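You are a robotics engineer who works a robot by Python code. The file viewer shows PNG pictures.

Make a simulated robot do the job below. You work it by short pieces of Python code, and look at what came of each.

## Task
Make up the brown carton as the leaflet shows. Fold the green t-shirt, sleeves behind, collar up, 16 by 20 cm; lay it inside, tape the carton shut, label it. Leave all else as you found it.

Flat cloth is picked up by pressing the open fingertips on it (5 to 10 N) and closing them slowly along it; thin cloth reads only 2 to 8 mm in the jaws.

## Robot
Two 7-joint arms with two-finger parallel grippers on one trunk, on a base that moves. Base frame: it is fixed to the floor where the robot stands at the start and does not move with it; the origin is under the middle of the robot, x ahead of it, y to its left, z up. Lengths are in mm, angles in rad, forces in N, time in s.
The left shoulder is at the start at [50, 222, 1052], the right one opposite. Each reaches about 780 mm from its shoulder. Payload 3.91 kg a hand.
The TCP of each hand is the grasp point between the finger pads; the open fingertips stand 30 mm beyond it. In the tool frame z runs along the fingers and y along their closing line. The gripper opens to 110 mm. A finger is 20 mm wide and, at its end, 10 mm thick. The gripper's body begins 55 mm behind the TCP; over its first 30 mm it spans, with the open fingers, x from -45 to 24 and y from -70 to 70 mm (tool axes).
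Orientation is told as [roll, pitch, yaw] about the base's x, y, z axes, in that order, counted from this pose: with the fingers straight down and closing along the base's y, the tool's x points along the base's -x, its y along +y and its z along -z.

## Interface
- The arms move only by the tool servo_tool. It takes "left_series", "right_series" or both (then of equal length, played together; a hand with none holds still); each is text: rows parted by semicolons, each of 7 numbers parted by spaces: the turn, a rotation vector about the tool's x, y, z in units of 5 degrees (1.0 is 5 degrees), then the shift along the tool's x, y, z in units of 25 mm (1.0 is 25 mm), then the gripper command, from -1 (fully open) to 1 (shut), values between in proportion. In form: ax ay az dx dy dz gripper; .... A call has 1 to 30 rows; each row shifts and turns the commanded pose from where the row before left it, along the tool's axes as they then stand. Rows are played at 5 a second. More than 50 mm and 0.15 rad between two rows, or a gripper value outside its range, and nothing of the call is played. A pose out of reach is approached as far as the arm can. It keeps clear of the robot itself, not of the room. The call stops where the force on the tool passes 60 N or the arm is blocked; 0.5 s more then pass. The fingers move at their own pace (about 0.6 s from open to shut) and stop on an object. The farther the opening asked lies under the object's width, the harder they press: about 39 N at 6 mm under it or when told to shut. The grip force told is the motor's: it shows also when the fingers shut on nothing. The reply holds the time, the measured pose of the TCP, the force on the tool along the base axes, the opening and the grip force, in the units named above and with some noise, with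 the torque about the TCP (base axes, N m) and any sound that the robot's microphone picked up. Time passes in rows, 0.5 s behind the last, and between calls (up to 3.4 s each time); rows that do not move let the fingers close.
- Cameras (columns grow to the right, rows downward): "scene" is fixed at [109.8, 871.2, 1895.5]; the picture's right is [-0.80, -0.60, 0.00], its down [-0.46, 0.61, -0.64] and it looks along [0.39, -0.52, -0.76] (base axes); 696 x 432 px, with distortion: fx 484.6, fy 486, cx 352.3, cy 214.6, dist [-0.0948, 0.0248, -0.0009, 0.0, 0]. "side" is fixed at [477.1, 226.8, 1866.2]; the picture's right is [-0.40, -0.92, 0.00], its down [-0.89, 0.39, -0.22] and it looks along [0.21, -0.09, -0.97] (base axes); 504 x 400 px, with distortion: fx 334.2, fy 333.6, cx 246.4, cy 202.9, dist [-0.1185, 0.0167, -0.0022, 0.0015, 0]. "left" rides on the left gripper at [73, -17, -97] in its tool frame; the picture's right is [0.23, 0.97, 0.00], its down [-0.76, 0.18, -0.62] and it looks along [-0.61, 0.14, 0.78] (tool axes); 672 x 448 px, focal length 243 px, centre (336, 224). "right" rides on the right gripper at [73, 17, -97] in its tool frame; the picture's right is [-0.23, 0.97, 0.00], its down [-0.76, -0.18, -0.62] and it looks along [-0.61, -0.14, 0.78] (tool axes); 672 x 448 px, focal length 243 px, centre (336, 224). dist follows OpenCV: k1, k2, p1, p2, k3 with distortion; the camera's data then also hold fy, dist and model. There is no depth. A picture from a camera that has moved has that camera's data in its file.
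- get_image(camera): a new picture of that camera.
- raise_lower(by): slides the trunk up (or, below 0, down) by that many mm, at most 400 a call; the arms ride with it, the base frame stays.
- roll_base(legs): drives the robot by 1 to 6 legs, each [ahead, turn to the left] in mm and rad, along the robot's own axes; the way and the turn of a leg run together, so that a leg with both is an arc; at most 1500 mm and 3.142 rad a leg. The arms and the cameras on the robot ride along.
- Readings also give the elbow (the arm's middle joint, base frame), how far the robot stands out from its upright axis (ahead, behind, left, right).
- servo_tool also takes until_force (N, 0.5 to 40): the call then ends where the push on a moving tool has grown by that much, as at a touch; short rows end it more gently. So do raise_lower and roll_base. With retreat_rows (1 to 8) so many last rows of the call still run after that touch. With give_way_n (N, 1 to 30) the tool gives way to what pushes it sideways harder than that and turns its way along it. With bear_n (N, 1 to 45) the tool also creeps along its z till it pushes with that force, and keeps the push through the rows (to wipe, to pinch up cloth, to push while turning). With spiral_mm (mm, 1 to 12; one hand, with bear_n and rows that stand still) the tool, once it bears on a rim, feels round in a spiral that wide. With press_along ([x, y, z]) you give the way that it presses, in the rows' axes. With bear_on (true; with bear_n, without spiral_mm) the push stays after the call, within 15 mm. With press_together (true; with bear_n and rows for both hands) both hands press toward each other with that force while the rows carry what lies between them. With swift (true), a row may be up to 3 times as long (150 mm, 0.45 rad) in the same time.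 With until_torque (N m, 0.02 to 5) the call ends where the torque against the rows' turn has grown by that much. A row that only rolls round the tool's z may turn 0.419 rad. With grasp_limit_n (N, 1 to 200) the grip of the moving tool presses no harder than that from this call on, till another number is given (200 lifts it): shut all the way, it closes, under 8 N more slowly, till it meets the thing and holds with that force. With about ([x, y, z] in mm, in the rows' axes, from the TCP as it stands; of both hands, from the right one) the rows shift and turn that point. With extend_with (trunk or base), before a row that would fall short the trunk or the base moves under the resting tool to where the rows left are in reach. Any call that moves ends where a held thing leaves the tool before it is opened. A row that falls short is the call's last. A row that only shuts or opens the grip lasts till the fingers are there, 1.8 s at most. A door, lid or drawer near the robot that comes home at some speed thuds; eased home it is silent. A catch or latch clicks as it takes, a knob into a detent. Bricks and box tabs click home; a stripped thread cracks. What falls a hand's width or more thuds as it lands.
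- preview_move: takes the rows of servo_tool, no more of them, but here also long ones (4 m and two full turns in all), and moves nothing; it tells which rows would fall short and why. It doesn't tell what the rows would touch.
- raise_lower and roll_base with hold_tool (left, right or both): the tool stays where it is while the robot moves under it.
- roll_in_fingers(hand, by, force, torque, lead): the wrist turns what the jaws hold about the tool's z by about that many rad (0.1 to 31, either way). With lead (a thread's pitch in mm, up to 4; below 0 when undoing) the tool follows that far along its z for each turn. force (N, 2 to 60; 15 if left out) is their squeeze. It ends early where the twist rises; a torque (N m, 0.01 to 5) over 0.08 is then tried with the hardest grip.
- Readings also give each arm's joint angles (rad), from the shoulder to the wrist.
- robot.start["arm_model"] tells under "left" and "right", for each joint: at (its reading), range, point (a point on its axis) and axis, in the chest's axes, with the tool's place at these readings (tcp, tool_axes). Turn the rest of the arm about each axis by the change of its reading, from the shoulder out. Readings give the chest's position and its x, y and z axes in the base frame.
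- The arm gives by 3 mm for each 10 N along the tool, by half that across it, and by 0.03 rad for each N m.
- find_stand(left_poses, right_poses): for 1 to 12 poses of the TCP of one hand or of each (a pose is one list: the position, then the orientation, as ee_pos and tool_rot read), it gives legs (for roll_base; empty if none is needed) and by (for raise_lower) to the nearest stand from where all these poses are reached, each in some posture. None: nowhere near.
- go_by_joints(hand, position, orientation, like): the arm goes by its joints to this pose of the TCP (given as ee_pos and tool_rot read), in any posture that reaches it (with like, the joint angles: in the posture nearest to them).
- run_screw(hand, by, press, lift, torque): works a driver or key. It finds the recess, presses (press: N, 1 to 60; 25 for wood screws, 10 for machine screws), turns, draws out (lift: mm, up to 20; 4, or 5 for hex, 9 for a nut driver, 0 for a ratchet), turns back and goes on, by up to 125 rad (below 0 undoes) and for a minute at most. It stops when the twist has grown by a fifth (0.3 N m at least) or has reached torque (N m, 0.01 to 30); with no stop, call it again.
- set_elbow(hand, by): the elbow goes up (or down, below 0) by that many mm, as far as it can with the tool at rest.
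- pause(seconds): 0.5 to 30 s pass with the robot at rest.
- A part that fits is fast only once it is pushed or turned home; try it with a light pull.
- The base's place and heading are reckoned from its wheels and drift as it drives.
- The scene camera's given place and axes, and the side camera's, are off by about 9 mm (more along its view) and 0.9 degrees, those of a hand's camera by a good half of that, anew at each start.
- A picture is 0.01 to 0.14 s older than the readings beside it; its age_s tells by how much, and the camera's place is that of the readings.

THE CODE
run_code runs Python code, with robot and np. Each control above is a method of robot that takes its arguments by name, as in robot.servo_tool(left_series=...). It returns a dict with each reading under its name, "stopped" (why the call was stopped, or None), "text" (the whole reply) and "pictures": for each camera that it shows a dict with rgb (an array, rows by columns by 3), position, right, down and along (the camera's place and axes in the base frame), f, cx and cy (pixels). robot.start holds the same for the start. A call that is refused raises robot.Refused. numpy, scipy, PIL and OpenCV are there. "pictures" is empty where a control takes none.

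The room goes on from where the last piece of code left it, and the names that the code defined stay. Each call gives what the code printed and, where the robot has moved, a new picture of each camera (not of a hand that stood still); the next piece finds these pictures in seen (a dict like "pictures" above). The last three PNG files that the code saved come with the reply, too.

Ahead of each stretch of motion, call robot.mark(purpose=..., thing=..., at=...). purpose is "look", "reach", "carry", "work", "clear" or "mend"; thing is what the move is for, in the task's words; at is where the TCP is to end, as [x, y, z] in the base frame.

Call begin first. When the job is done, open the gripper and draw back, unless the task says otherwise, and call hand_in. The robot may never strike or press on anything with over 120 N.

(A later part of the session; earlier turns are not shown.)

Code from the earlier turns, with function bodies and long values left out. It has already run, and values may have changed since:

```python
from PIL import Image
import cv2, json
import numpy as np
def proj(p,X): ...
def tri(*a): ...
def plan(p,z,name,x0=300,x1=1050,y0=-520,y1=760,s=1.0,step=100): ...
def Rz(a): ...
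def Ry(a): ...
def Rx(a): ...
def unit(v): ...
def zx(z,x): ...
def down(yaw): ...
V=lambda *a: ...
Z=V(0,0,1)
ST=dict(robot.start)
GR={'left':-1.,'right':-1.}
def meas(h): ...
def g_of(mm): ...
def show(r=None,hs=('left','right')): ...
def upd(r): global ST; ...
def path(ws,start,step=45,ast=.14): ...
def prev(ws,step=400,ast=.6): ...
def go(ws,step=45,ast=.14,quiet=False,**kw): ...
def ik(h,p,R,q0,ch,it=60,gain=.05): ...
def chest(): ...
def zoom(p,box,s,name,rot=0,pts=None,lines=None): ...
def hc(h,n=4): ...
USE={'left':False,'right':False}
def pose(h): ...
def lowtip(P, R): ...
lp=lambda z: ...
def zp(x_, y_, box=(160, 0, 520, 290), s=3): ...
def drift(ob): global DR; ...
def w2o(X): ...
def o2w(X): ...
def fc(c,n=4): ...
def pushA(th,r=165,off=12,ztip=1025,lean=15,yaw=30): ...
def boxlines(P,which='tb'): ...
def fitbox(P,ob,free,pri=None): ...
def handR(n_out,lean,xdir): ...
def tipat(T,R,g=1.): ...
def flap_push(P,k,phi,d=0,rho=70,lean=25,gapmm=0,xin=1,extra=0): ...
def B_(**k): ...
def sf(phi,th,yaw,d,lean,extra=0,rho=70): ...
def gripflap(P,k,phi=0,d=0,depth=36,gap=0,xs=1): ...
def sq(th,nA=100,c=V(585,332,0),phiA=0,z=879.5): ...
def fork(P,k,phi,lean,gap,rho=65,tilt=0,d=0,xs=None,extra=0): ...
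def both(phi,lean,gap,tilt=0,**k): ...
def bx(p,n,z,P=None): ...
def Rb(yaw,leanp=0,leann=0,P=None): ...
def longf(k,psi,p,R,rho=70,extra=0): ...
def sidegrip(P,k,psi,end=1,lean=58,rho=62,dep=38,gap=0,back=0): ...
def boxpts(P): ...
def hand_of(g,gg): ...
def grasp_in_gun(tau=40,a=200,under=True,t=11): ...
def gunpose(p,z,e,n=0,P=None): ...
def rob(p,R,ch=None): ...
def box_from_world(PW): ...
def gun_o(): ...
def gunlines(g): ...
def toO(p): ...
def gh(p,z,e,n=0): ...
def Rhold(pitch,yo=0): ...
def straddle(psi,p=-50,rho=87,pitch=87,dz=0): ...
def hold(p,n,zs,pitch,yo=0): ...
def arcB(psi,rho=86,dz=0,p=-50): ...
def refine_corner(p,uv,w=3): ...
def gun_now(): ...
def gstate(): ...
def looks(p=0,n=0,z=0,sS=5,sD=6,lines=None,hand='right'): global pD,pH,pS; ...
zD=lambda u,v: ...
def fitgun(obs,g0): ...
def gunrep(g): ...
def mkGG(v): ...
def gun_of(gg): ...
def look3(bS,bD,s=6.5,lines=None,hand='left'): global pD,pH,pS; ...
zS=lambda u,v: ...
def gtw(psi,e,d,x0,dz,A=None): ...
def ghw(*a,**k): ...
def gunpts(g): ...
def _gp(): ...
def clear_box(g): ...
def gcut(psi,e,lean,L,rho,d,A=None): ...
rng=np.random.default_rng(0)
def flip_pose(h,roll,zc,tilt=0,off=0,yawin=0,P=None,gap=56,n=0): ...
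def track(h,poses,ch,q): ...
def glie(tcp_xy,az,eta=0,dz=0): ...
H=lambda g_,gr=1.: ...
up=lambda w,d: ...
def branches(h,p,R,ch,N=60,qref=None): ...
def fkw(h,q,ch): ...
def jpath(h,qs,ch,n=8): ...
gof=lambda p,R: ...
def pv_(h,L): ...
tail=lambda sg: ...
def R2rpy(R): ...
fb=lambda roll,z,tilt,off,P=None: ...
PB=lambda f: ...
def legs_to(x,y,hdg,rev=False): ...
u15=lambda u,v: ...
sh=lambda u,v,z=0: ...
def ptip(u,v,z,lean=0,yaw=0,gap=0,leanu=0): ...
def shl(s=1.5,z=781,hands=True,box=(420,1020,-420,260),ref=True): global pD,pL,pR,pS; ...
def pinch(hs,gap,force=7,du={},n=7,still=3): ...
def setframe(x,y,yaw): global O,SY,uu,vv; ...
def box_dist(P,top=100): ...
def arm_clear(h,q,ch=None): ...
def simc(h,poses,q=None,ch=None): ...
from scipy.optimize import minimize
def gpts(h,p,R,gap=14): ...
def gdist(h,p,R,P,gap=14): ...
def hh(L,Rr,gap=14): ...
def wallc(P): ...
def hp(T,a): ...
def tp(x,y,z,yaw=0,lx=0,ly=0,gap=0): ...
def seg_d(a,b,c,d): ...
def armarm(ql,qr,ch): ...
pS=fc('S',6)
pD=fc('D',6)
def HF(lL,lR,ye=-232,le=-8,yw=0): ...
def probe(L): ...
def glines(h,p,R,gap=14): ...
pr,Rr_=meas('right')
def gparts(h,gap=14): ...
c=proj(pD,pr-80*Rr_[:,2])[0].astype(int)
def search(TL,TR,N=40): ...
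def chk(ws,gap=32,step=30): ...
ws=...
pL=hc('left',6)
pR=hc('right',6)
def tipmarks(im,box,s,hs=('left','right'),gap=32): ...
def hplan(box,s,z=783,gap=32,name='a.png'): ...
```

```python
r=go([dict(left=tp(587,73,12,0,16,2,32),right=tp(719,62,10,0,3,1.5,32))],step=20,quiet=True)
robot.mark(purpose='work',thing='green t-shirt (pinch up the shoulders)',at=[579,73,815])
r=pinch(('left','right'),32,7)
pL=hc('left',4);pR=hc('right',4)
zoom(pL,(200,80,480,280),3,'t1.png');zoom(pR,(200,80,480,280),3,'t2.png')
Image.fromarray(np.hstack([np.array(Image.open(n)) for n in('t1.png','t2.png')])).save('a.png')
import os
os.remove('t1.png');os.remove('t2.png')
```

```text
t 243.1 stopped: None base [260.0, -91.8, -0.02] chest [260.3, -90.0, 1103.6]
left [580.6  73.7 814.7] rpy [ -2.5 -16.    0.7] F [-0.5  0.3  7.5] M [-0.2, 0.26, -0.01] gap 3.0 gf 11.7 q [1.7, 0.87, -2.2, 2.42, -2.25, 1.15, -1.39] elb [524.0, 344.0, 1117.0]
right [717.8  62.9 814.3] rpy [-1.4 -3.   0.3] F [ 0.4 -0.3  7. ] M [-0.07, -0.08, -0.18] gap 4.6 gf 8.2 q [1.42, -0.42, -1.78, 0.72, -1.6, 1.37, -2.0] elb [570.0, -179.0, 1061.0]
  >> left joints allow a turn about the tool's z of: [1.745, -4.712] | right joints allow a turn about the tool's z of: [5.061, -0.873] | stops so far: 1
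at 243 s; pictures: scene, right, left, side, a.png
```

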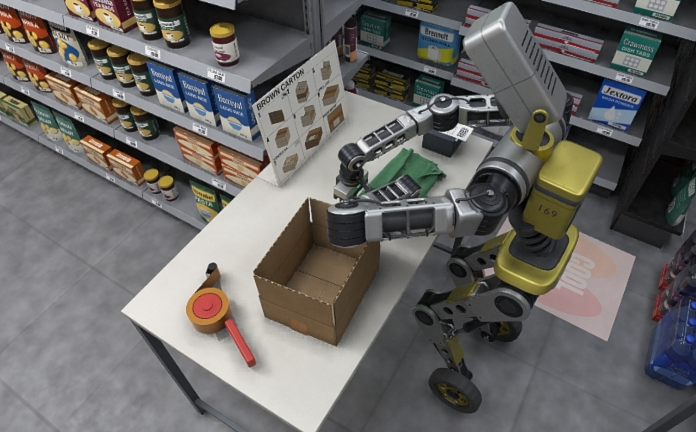

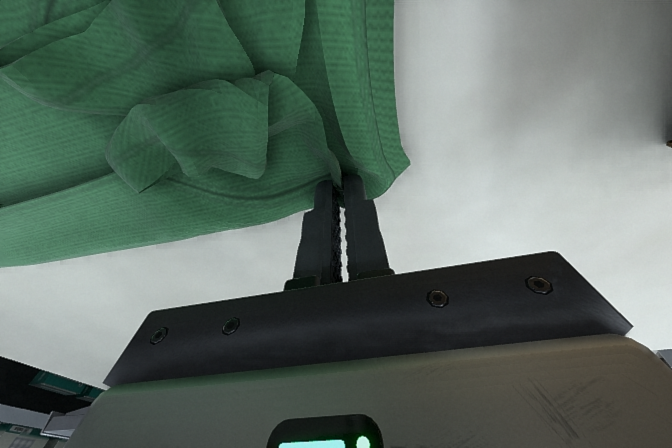

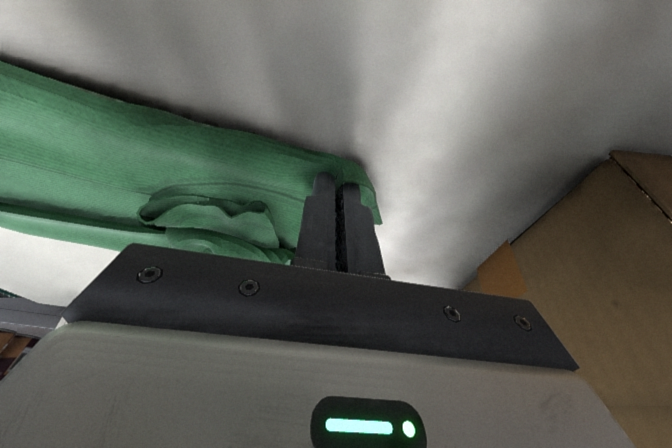

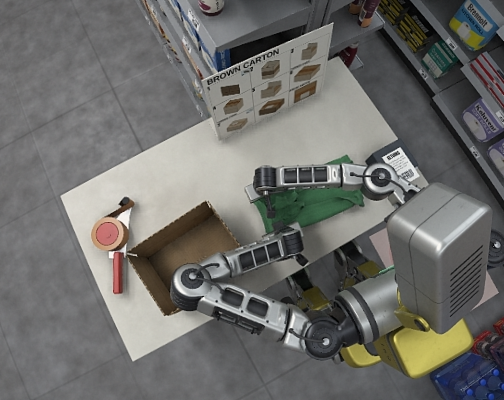

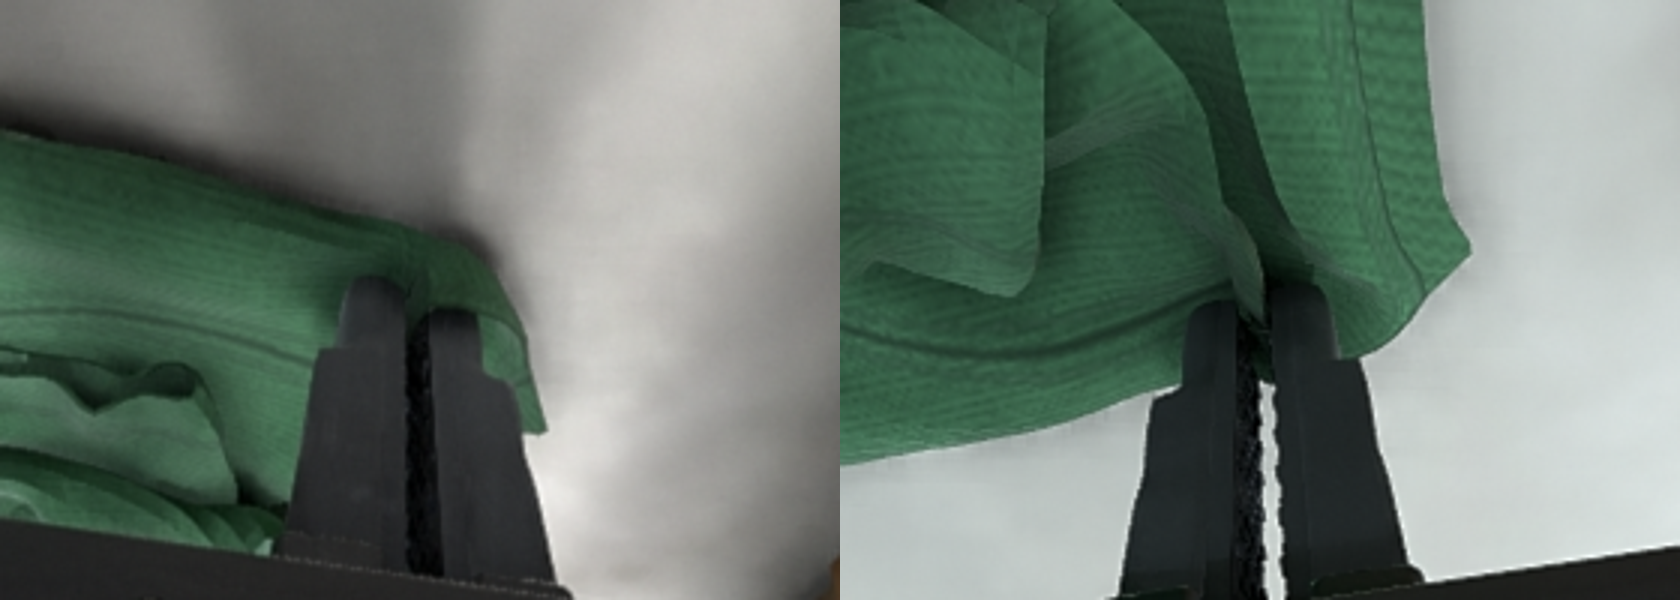

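```python
robot.mark(purpose='work',thing='green t-shirt (fold in half)',at=[576,-215,825])
def hf(y,z,lu=0,dx=0,dy=-9): return dict(left=tp(588+dx,y,z,0,15,lu),right=tp(719+dx,y+dy*np.clip((y+72)/140,-1,1),z,0,2,lu))
ws=[hf(66,22),hf(35,65),hf(-10,108,0,-1),hf(-70,136,0,-2),hf(-120,122,-2,-3)]
print(chk(ws,6))
r=go(ws,step=26)
shl(2.0,box=(480,820,-440,200),ref=False)
```

```text
[ 12. 162.  31. 125.]
t 246.2 stopped: None base [260.0, -91.7, -0.02] chest [261.1, -89.4, 1104.4]
left [ 577.4 -120.6  927.4] rpy [  2.4 -14.9  -0.4] F [-0.1  1.   1.9] M [-0.18, 0.24, 0.06] gap 2.7 gf 11.7 q [1.88, 0.11, -1.78, 2.06, -1.61, 1.41, -1.18] elb [601.0, 139.9, 1190.0]
right [ 714.8 -117.7  926.6] rpy [ 2.  -1.9 -0.3] F [ 0.2 -0.1  0. ] M [0.07, -0.04, -0.15] gap 4.2 gf 6.1 q [1.57, 0.31, -1.53, 1.57, -1.59, 1.56, -1.9] elb [595.0, -390.0, 1106.0]
  >> left joints allow a turn about the tool's z of: [1.745, -4.189] | right joints allow a turn about the tool's z of: [4.887, -1.047] | stops so far: 1
  rows 13 / 13 err {'left': [2.6, 0.4], 'right': [4.4, 0.2]}
at 250 s; pictures: scene, right, left, side, a.png, b.png, c.png
```

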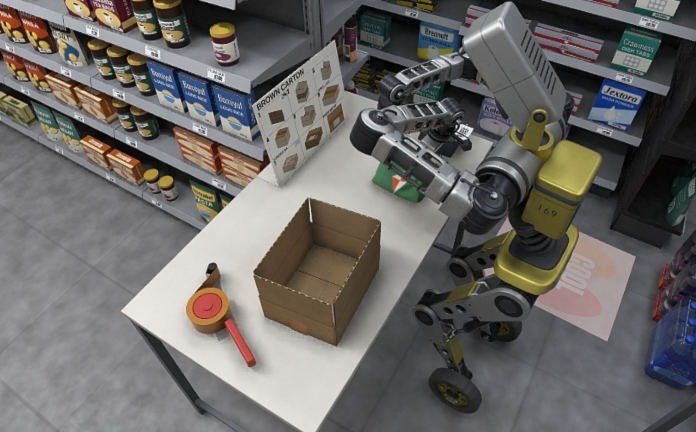

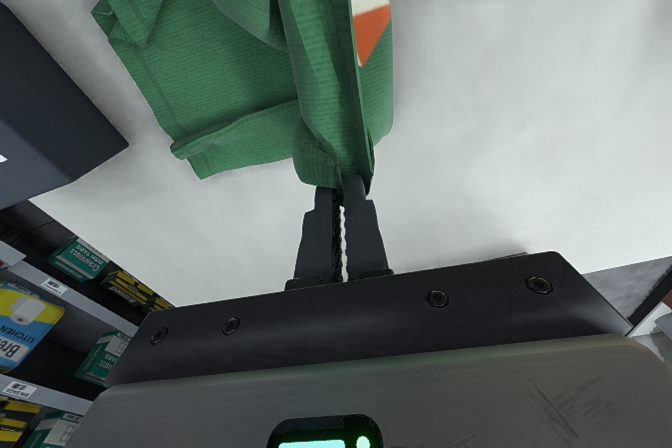

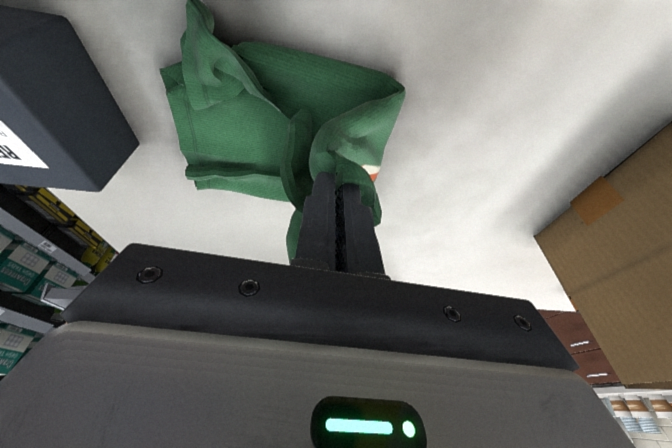

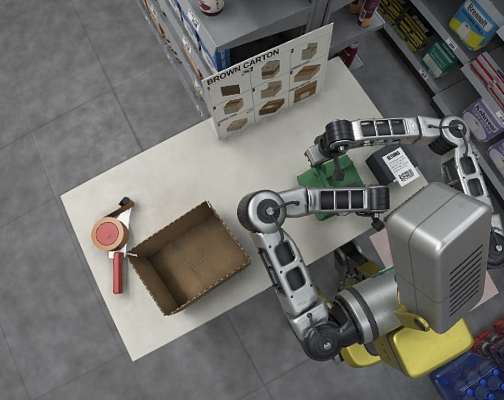

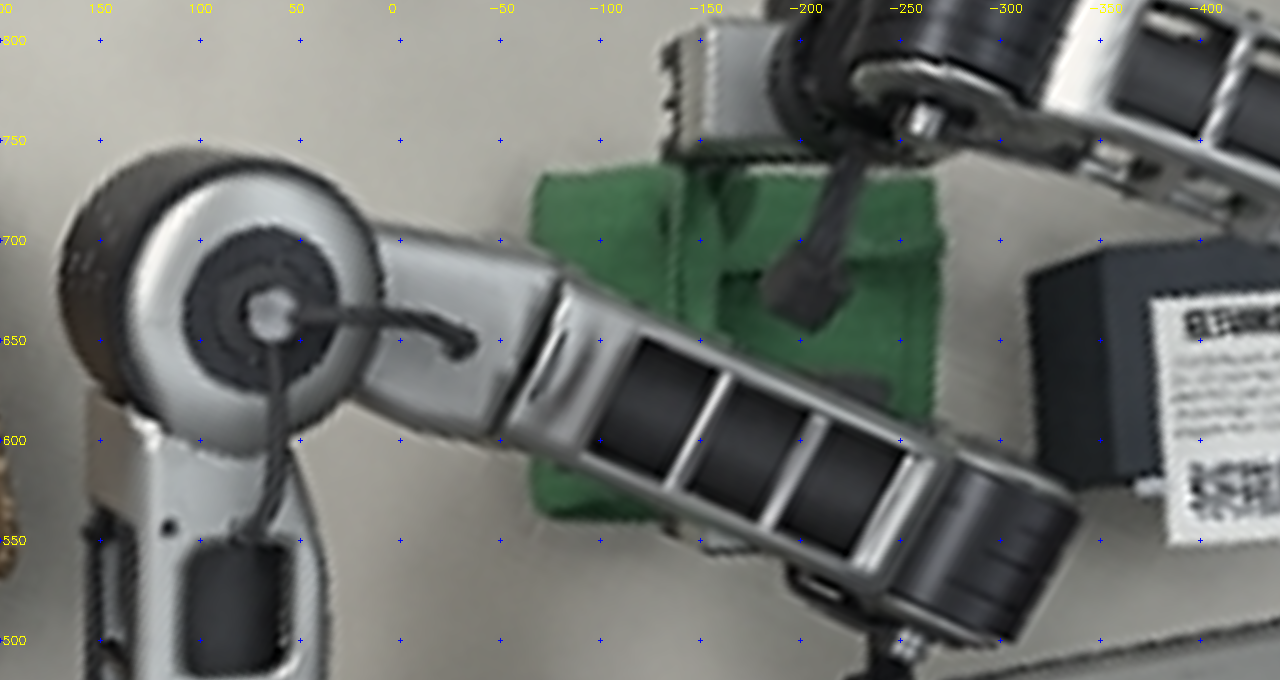

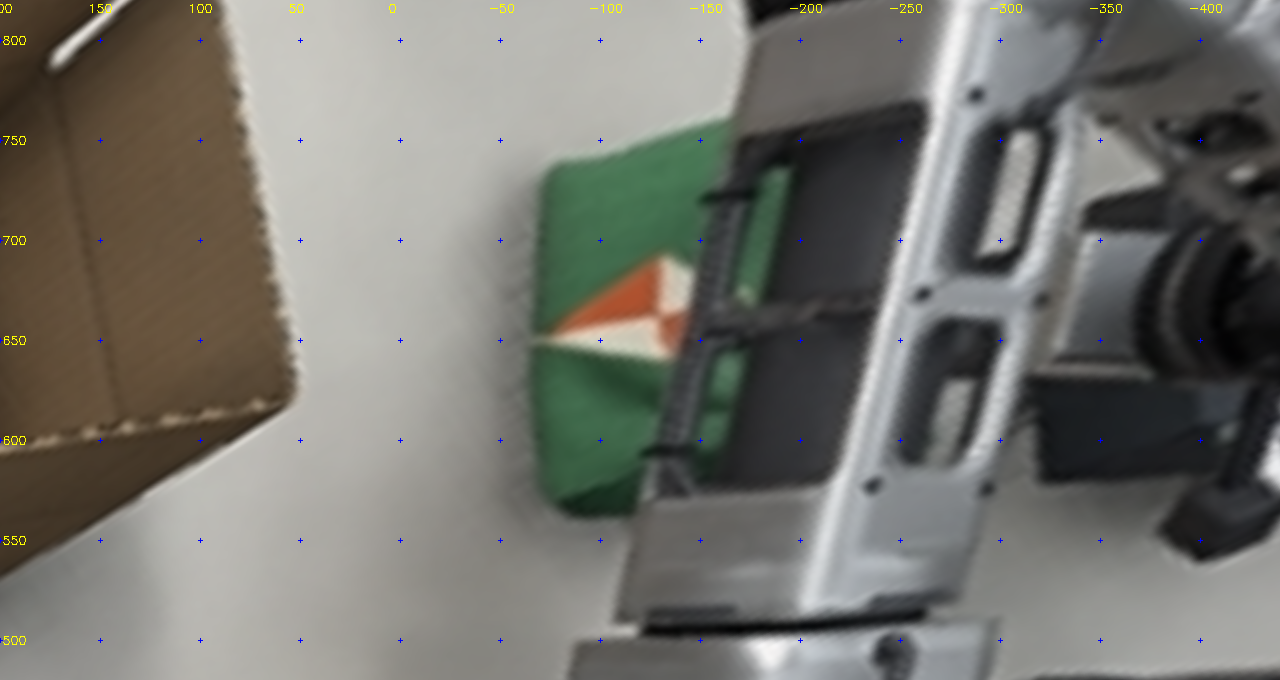

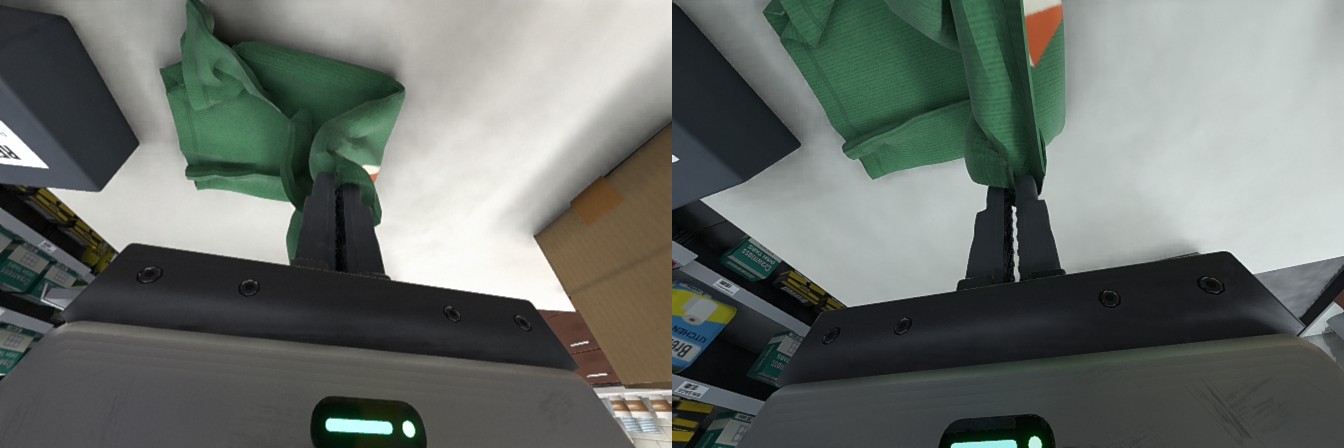

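```python
def hf(y,z,lu=0,dx=0,dy=-9,gap=0): return dict(left=tp(588+dx,y,z,0,15,lu,gap),right=tp(719+dx,y+dy*np.clip((y+72)/140,-1,1),z,0,2,lu,gap))
USE['left']=USE['right']=False
ws=[hf(-160,97,-3,-4),hf(-200,60,-5,-5),hf(-228,26,-6,-6)]
print(chk(ws,6))
r=go(ws,step=24)
shl(2.0,box=(480,820,-440,200),ref=False)
```

```text
[ 12. 148. 132. 339.]
t 255.1 stopped: None base [260.0, -91.7, -0.02] chest [261.1, -89.6, 1104.4]
left [ 574.4 -231.7  834.2] rpy [  6.1 -14.7  -1.6] F [1.3 1.2 2.1] M [-0.27, 0.28, -0.04] gap 2.7 gf 11.4 q [1.66, -0.34, -1.93, 1.56, -1.69, 1.37, -1.22] elb [587.0, 11.0, 1123.0]
right [ 712.1 -222.7  834.9] rpy [ 6.  -2.2 -0.1] F [-0.8 -0.1 -2.2] M [0.21, -0.01, -0.17] gap 4.2 gf 5.1 q [1.39, 0.65, -1.6, 1.72, -1.72, 1.35, -2.08] elb [548.0, -482.0, 1059.0]
  >> left joints allow a turn about the tool's z of: [1.745, -4.538] | right joints allow a turn about the tool's z of: [5.061, -0.873] | stops so far: 1
  rows 7 / 7 err {'left': [0.8, 0.2], 'right': [0.6, 0.2]}
at 255 s; pictures: scene, right, left, side, a.png, b.png, c.png
```

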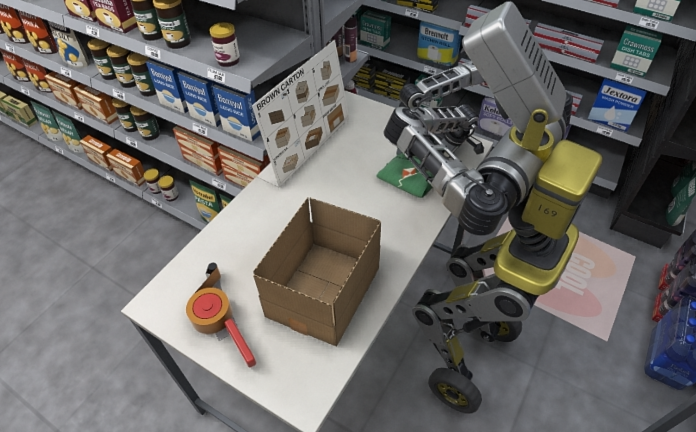

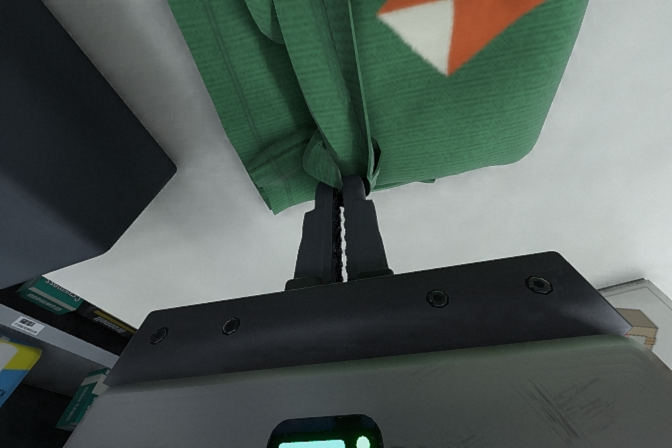

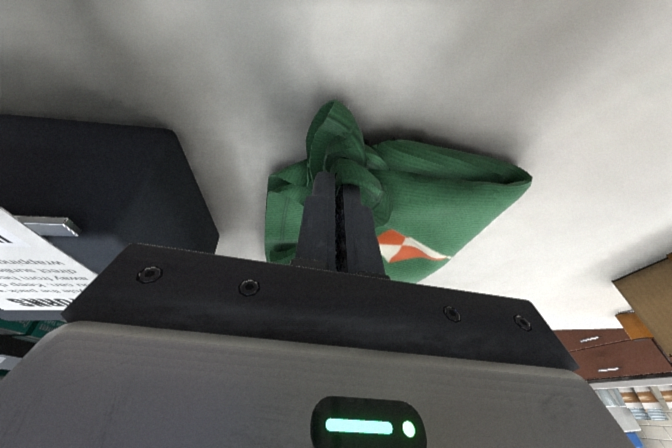

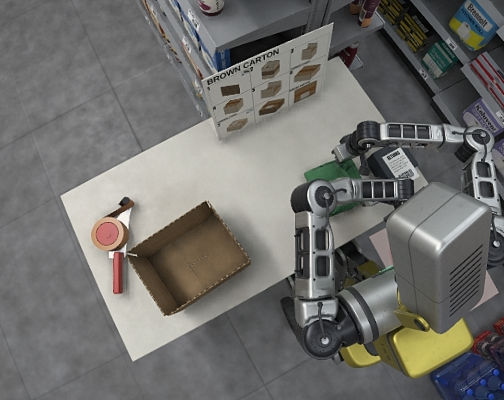

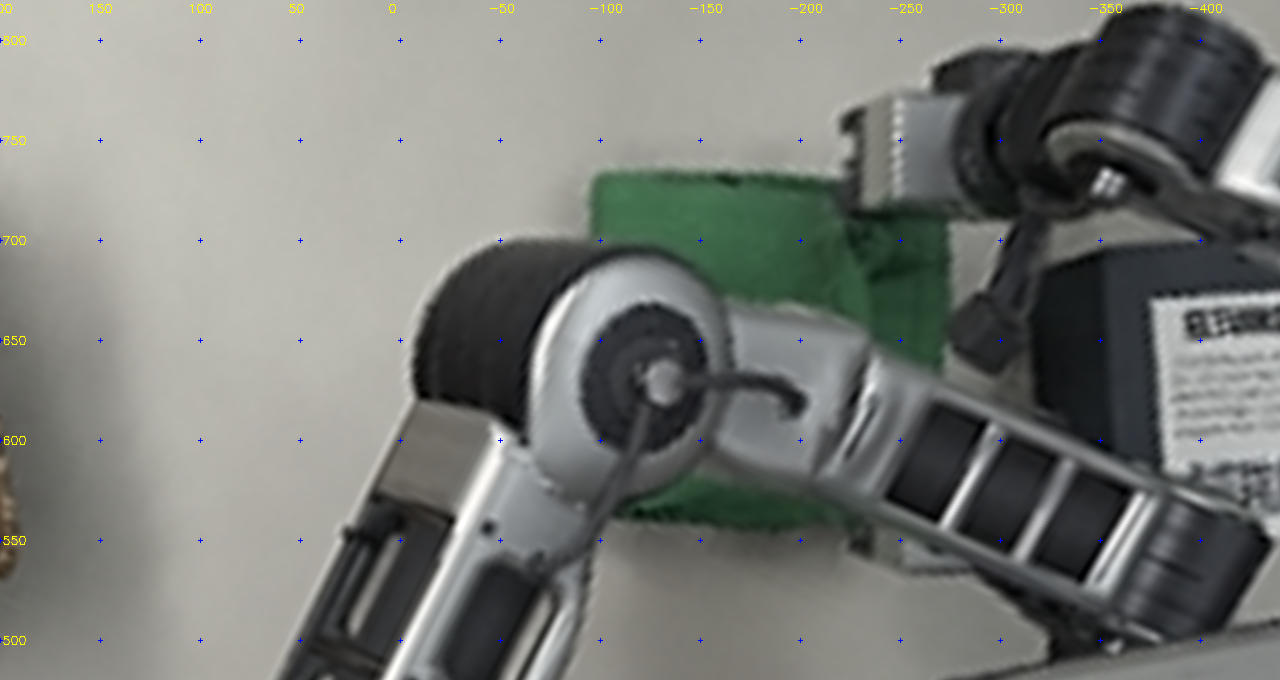

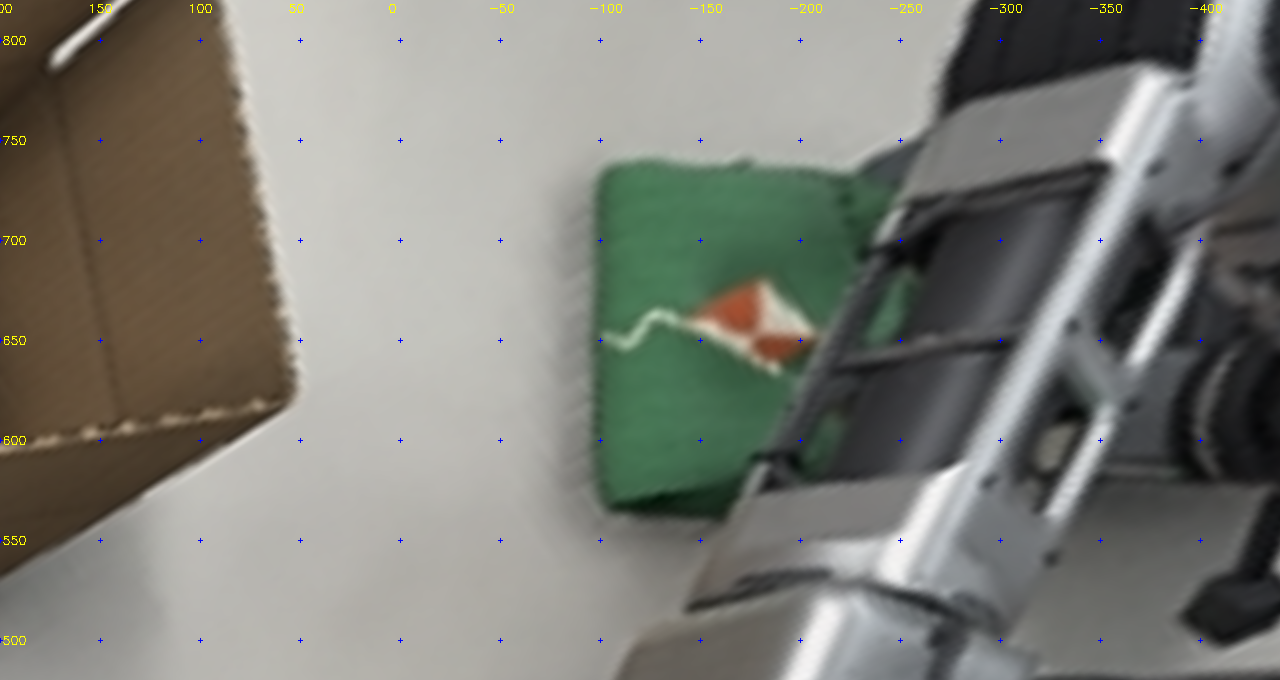

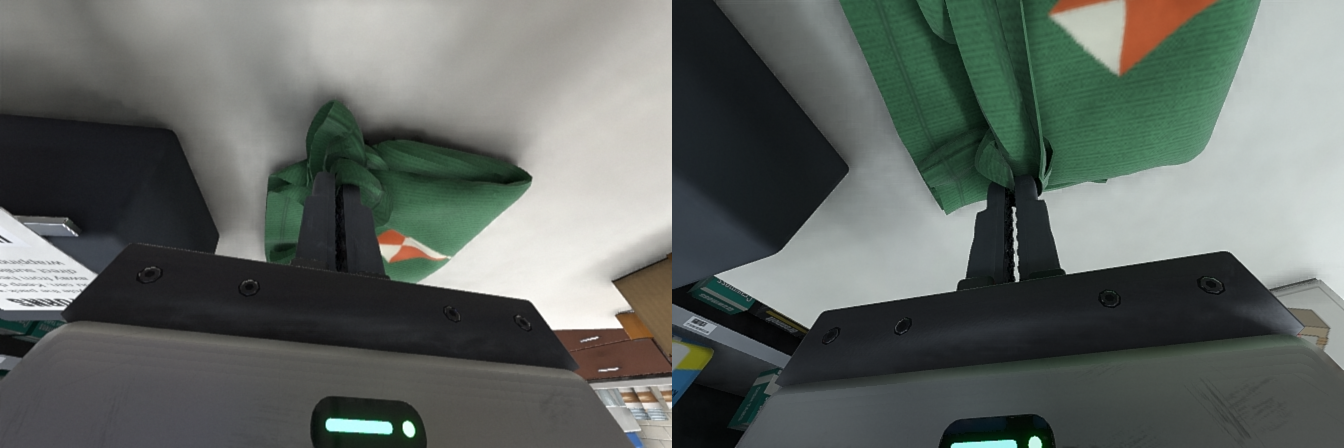

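```python
def tq(x,y,z,yaw=0,lc=0,ls=0,gap=0):
    """fingertip middle at x,y,z over the table; wrist leaning toward the camera's side by lc and toward the tool's +y by ls"""
    R=Rz(yaw)@Rx(-ls)@Ry(-lc)@down(0)
    return (V(x,y,779+z)-30*R[:,2],R,g_of(gap) if gap else 1.)
for yw in (0,20,30,40):
    print(yw,[(lL,lR,round(hh(tq(582,-112,8,yw,lL),tq(714,-112,8,yw,lR),36))) for lL,lR in((5,5),(10,3),(14,2))])
def tb(n,p,z,yaw=0,ln=0,lp=0):
    R=Rx(-lp)@Ry(-ln)@down(yaw);return (V(n,p,z)-30*R[:,2],R)
for sp in (60,64):
  for yw in (0,-15,-25,-35):
    best=max((min(hh(tb(72,sp+dp,14,yw,ln,l1),tb(72,-sp+dp,14,yw,ln2,l2),8),wallc(gpts('left',*tb(72,sp+dp,14,yw,ln,l1),8)),wallc(gpts('right',*tb(72,-sp+dp,14,yw,ln2,l2),8))).round(),dp,ln,ln2,l1,l2) for dp in(-8,-4,0) for ln in(20,26) for ln2 in (20,26) for l1 in(-3,0,3) for l2 in(-3,0,3))
    print(sp,yw,best)
```

```text
0 [(5, 5, -6), (10, 3, -1), (14, 2, 11)]
20 [(5, 5, -9), (10, 3, -3), (14, 2, 6)]
30 [(5, 5, -4), (10, 3, 4), (14, 2, 7)]
40 [(5, 5, -4), (10, 3, -2), (14, 2, 8)]
60 0 (np.float64(11.0), 0, 26, 26, 0, 0)
60 -15 (np.float64(9.0), 0, 20, 26, 0, 0)
60 -25 (np.float64(10.0), 0, 26, 20, 0, 3)
60 -35 (np.float64(10.0), 0, 20, 26, 0, 0)
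64 0 (np.float64(10.0), 0, 26, 26, 0, 3)
64 -15 (np.float64(7.0), -4, 26, 26, 0, 3)
64 -25 (np.float64(10.0), 0, 26, 20, -3, 3)
64 -35 (np.float64(9.0), 0, 20, 26, -3, 3)
at 255 s; pictures: none, as the robot has not moved
```

```python
robot.mark(purpose='clear',thing='green t-shirt (collar end)',at=[574,-236,870])
ws=[dict(hf(-231,22,-6,-6,gap=14),n=1),dict(hf(-235,24,-6,-6,gap=26),n=2),hf(-236,62,-4,-6,gap=30)]
r=go(ws,step=30,quiet=True)
robot.mark(purpose='reach',thing='green t-shirt (fold edge)',at=[575,-112,860])
ws=[dict(left=tq(581,-170,75,15,15,0,34),right=tq(715,-165,75,15,1,0,34)),dict(left=tq(582,-112,58,30,15,0,36),right=tq(714,-112,58,30,1,0,36))]
USE['left']=USE['right']=True
print(chk(ws,36))
r=go(ws,step=40)
shl(2.5,box=(500,800,-330,0),ref=False)
hplan((520,770,-310,-60),2.8,z=792,gap=36,name='b.png')
```

```text
[  9. 151. 112. 297.]
t 258.3 stopped: None base [260.0, -91.7, -0.02] chest [261.1, -89.7, 1104.9]
left [ 575.5 -115.2  865.5] rpy [ -0.1 -15.1  29.9] F [ 1.3 -0.6  0.9] M [-0.01, 0.36, -0.1] gap 36.9 gf 0.0 q [1.74, 0.04, -1.89, 1.99, -1.71, 1.43, -0.64] elb [610.0, 121.0, 1147.0]
right [ 714.1 -111.7  867.3] rpy [-0.1 -0.8 30.2] F [ 1.6 -0.1 -0.9] M [0.05, 0.12, -0.07] gap 36.9 gf 0.1 q [1.48, 0.26, -1.6, 1.51, -1.67, 1.5, -2.44] elb [597.0, -377.0, 1077.0]
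  >> left joints allow a turn about the tool's z of: [2.269, -3.84] | right joints allow a turn about the tool's z of: [5.585, -0.524] | stops so far: 1
  rows 4 / 4 err {'left': [0.9, 0.2], 'right': [0.8, 0.3]}
at 258 s; pictures: scene, right, left, side, a.png, c.png, b.png
```

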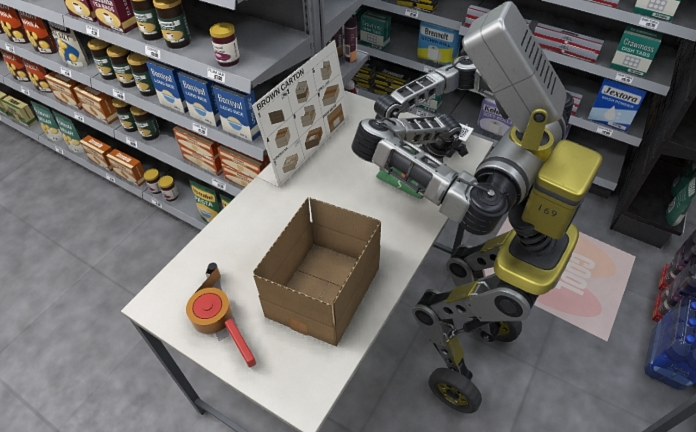

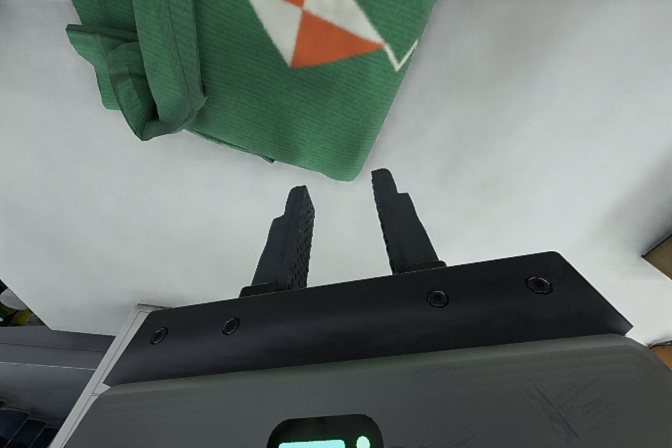

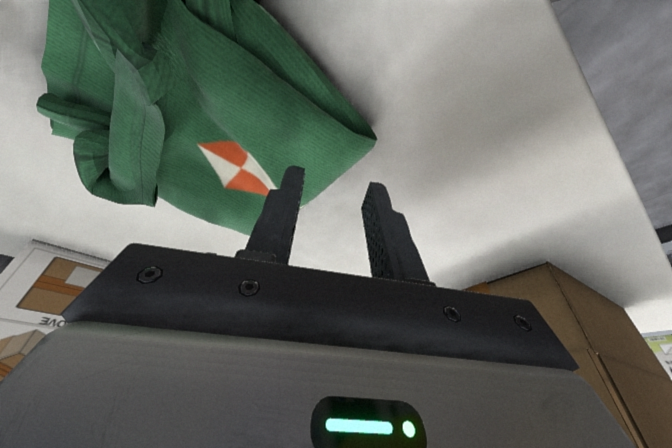

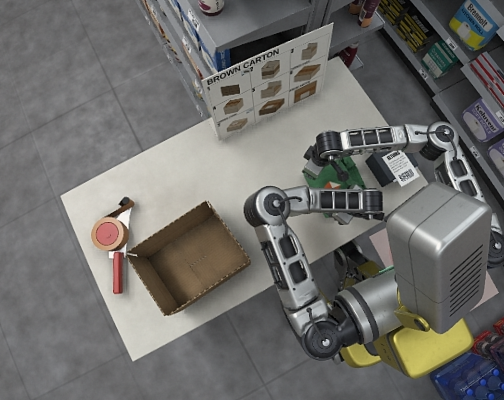

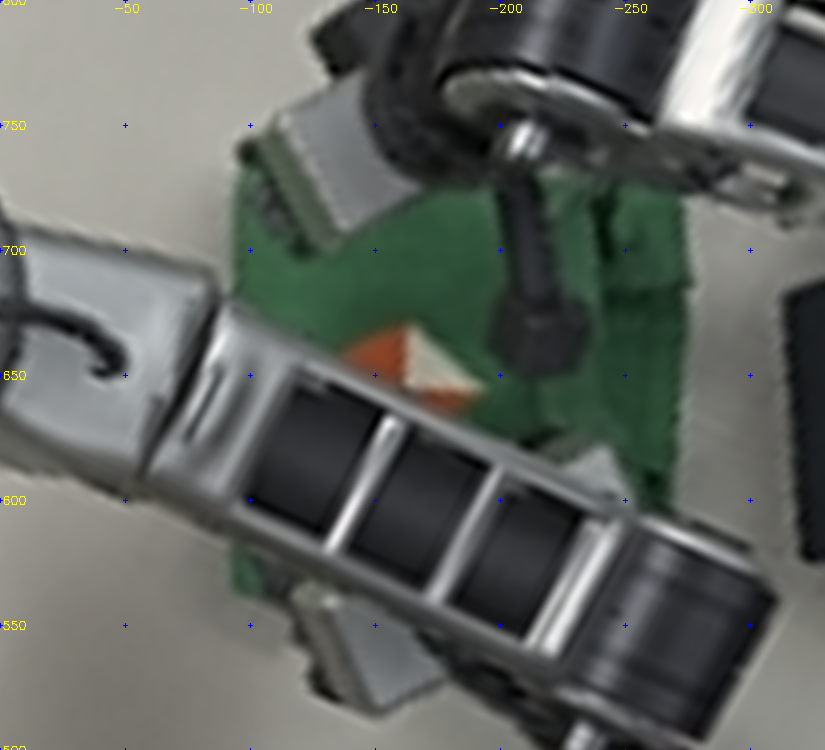

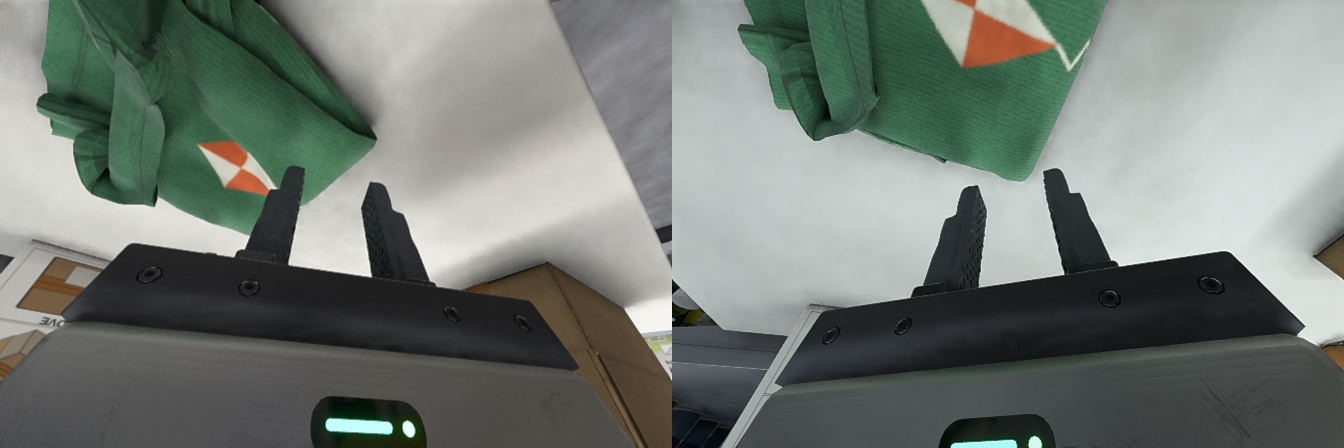

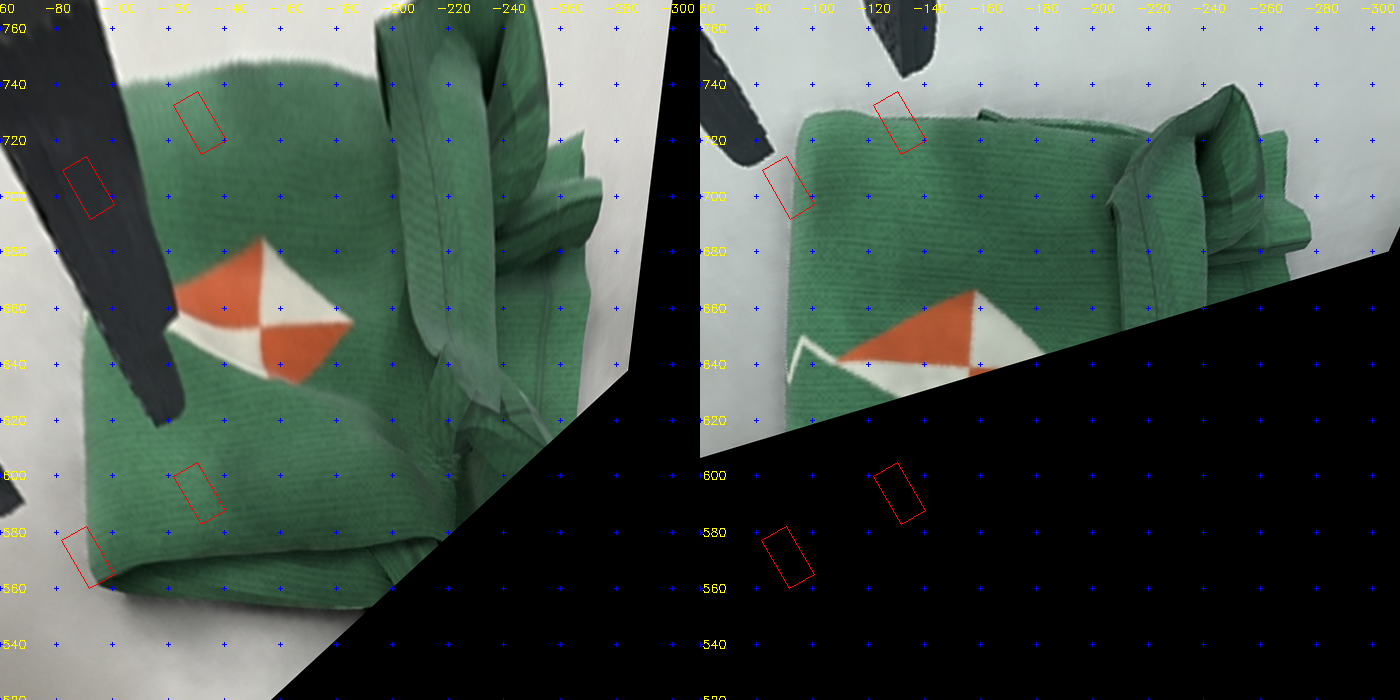

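```python
print('kite',tri((pL,(234,166)),(pR,(300,8))))
USE['left']=USE['right']=False
ws=[dict(left=tq(582,-104,36,30,15,7,40),right=tq(710,-104,36,30,0,7,40)),dict(left=tq(582,-104,13,30,15,7,40),right=tq(710,-104,11,30,0,7,40),step=15)]
print(chk(ws,40))
r=go(ws,step=25)
robot.mark(purpose='work',thing='green t-shirt (pinch the fold)',at=[575,-104,815])
r=pinch(('left','right'),40,8,n=8,still=2)
pL=hc('left',4);pR=hc('right',4)
def pair(box=(200,80,480,280),s=3,name='a.png'):
    Image.fromarray(np.hstack([np.array(Image.fromarray(p['rgb']).crop(box).resize((int((box[2]-box[0])*s),int((box[3]-box[1])*s)),Image.BICUBIC)) for p in(pL,pR)])).save(name)
pair()
```

```text
kite (array([ 639.8, -157.3,  806.8]), [1.9, 1.9])
[  5. 156.  92. 255.]
t 259.5 stopped: None base [260.0, -91.8, -0.02] chest [261.1, -89.7, 1104.9]
left [ 573.4 -105.2  820.8] rpy [ -6.9 -14.7  31.6] F [-0.3  0.   2.8] M [-0.2, 0.42, 0.2] gap 39.9 gf 0.1 q [1.65, 0.1, -2.0, 2.07, -1.96, 1.32, -0.52] elb [613.0, 136.0, 1121.0]
right [ 708.  -101.   819.9] rpy [-6.7 -0.1 29.8] F [0.1 0.4 0.1] M [-0.12, -0.05, -0.09] gap 39.9 gf 0.0 q [1.43, 0.17, -1.7, 1.46, -1.78, 1.48, -2.36] elb [600.0, -349.0, 1060.0]
  >> left joints allow a turn about the tool's z of: [2.618, -4.014] | right joints allow a turn about the tool's z of: [5.585, -0.524] | stops so far: 1
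  rows 4 / 4 err {'left': [0.4, 0.4], 'right': [0.3, 0.4]}
t 262.3 stopped: stopped in row 7 (left hand): the held thing left the tool; the commanded pose is now the measured one base [260.0, -91.7, -0.02] chest [260.7, -89.6, 1104.7]
left [ 575.3 -106.2  818.5] rpy [ -7.9 -15.2  32.2] F [0.9 0.2 3.8] M [-0.2, 0.25, 0.09] gap 12.9 gf 2.6 q [1.65, 0.09, -2.01, 2.07, -1.99, 1.31, -0.5] elb [613.0, 136.0, 1119.0]
right [ 709.2 -101.8  817.3] rpy [-7.2 -0.5 29.7] F [0.1 0.6 1. ] M [-0.16, -0.06, -0.19] gap 13.3 gf 2.1 q [1.43, 0.17, -1.71, 1.46, -1.79, 1.48, -2.35] elb [600.0, -348.0, 1059.0]
  >> left joints allow a turn about the tool's z of: [2.618, -4.014] | right joints allow a turn about the tool's z of: [5.76, -0.524] | stops so far: 1 | stopped in row 7 (left hand): the held thing left the tool; the commanded pose is now the measured one
at 263 s; pictures: scene, right, left, side, a.png
```

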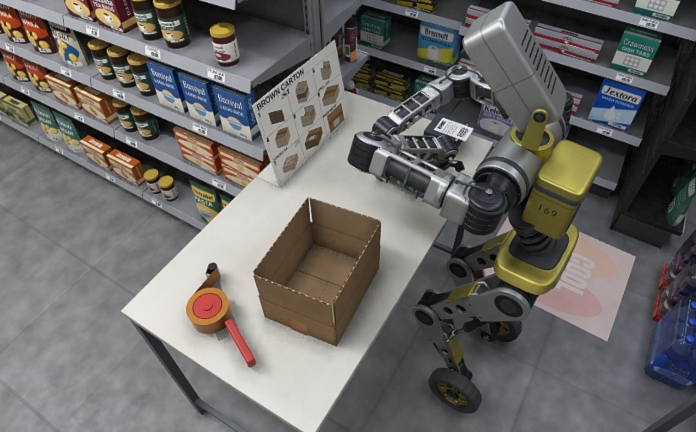

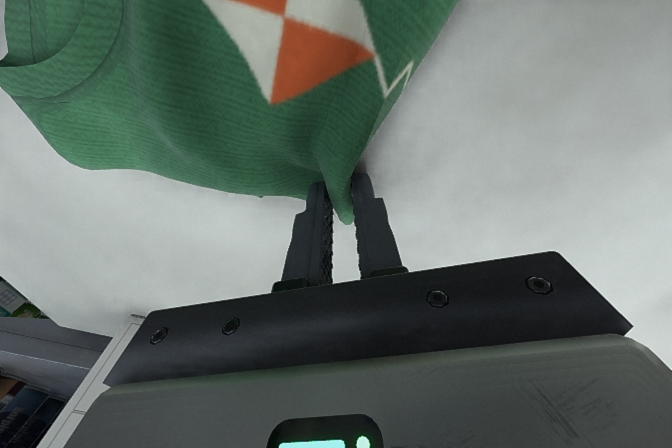

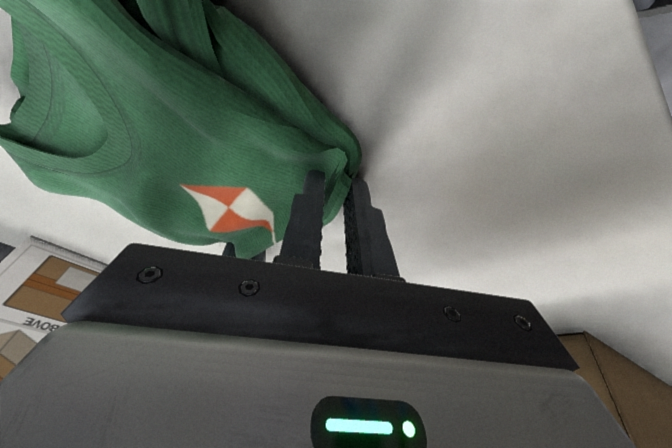

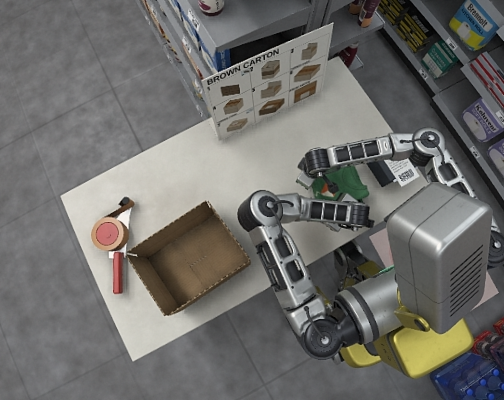

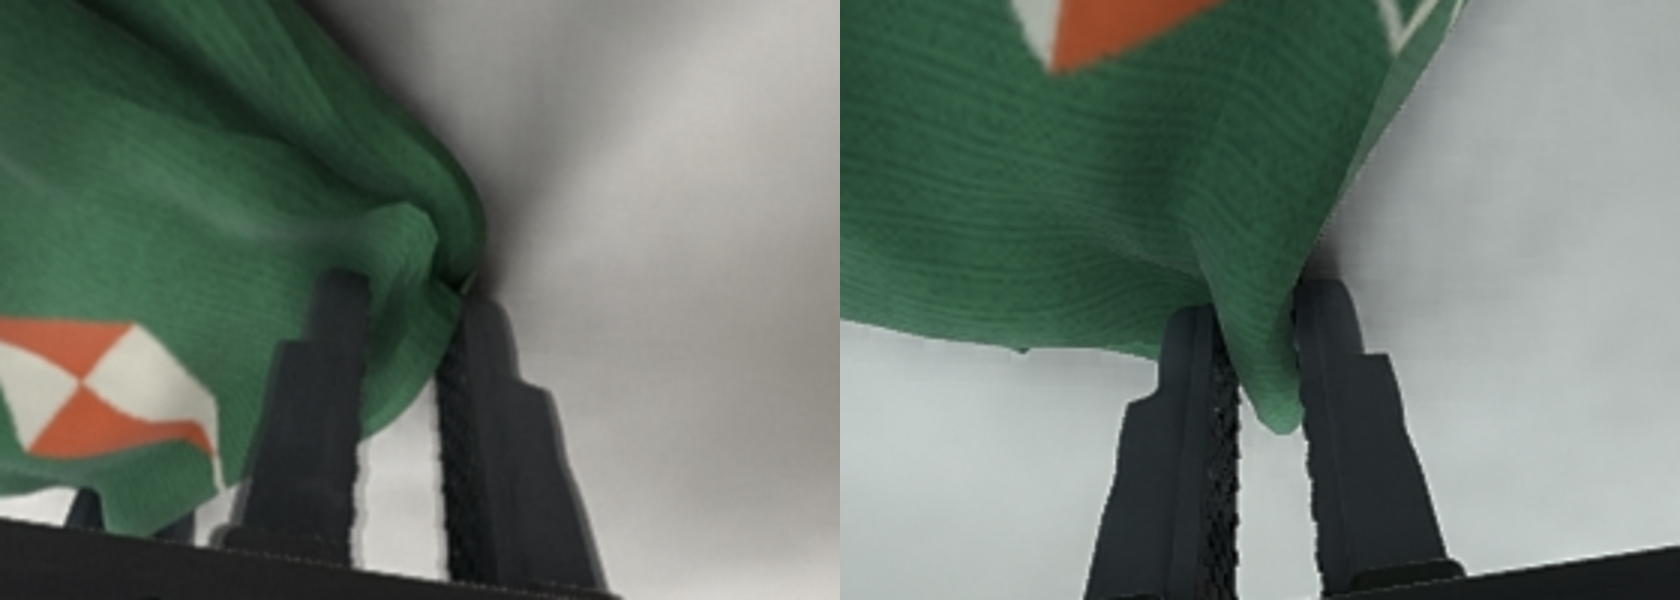

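```python
s=';'.join('0 0 0 0 0 0 %.3f'%g for g in(.84,.92,1,1))
r=upd(robot.servo_tool(left_series=s,right_series=s));show(r)
GR['left']=GR['right']=1.
pL=hc('left',4);pR=hc('right',4);pair()
hplan((520,770,-310,-60),2.8,z=800,gap=8,name='b.png')
```

```text
t 268.9 stopped: None base [260.0, -91.8, -0.02] chest [260.7, -89.7, 1104.9]
left [ 576.  -106.5  818.4] rpy [ -8.  -15.1  32.1] F [ 1.9 -0.4  5.8] M [-0.06, 0.33, 0.03] gap 6.1 gf 26.8 q [1.65, 0.1, -2.01, 2.07, -1.99, 1.31, -0.51] elb [613.0, 136.0, 1119.0]
right [ 709.1 -101.7  817. ] rpy [-7.3 -0.5 29.6] F [-0.2  0.1  2.8] M [-0.11, -0.09, -0.14] gap 6.5 gf 21.8 q [1.43, 0.17, -1.71, 1.46, -1.79, 1.48, -2.35] elb [600.0, -348.0, 1059.0]
  >> left joints allow a turn about the tool's z of: [2.618, -4.014] | right joints allow a turn about the tool's z of: [5.76, -0.524] | stops so far: 1
at 269 s; pictures: scene, right, left, side, a.png, b.png
```

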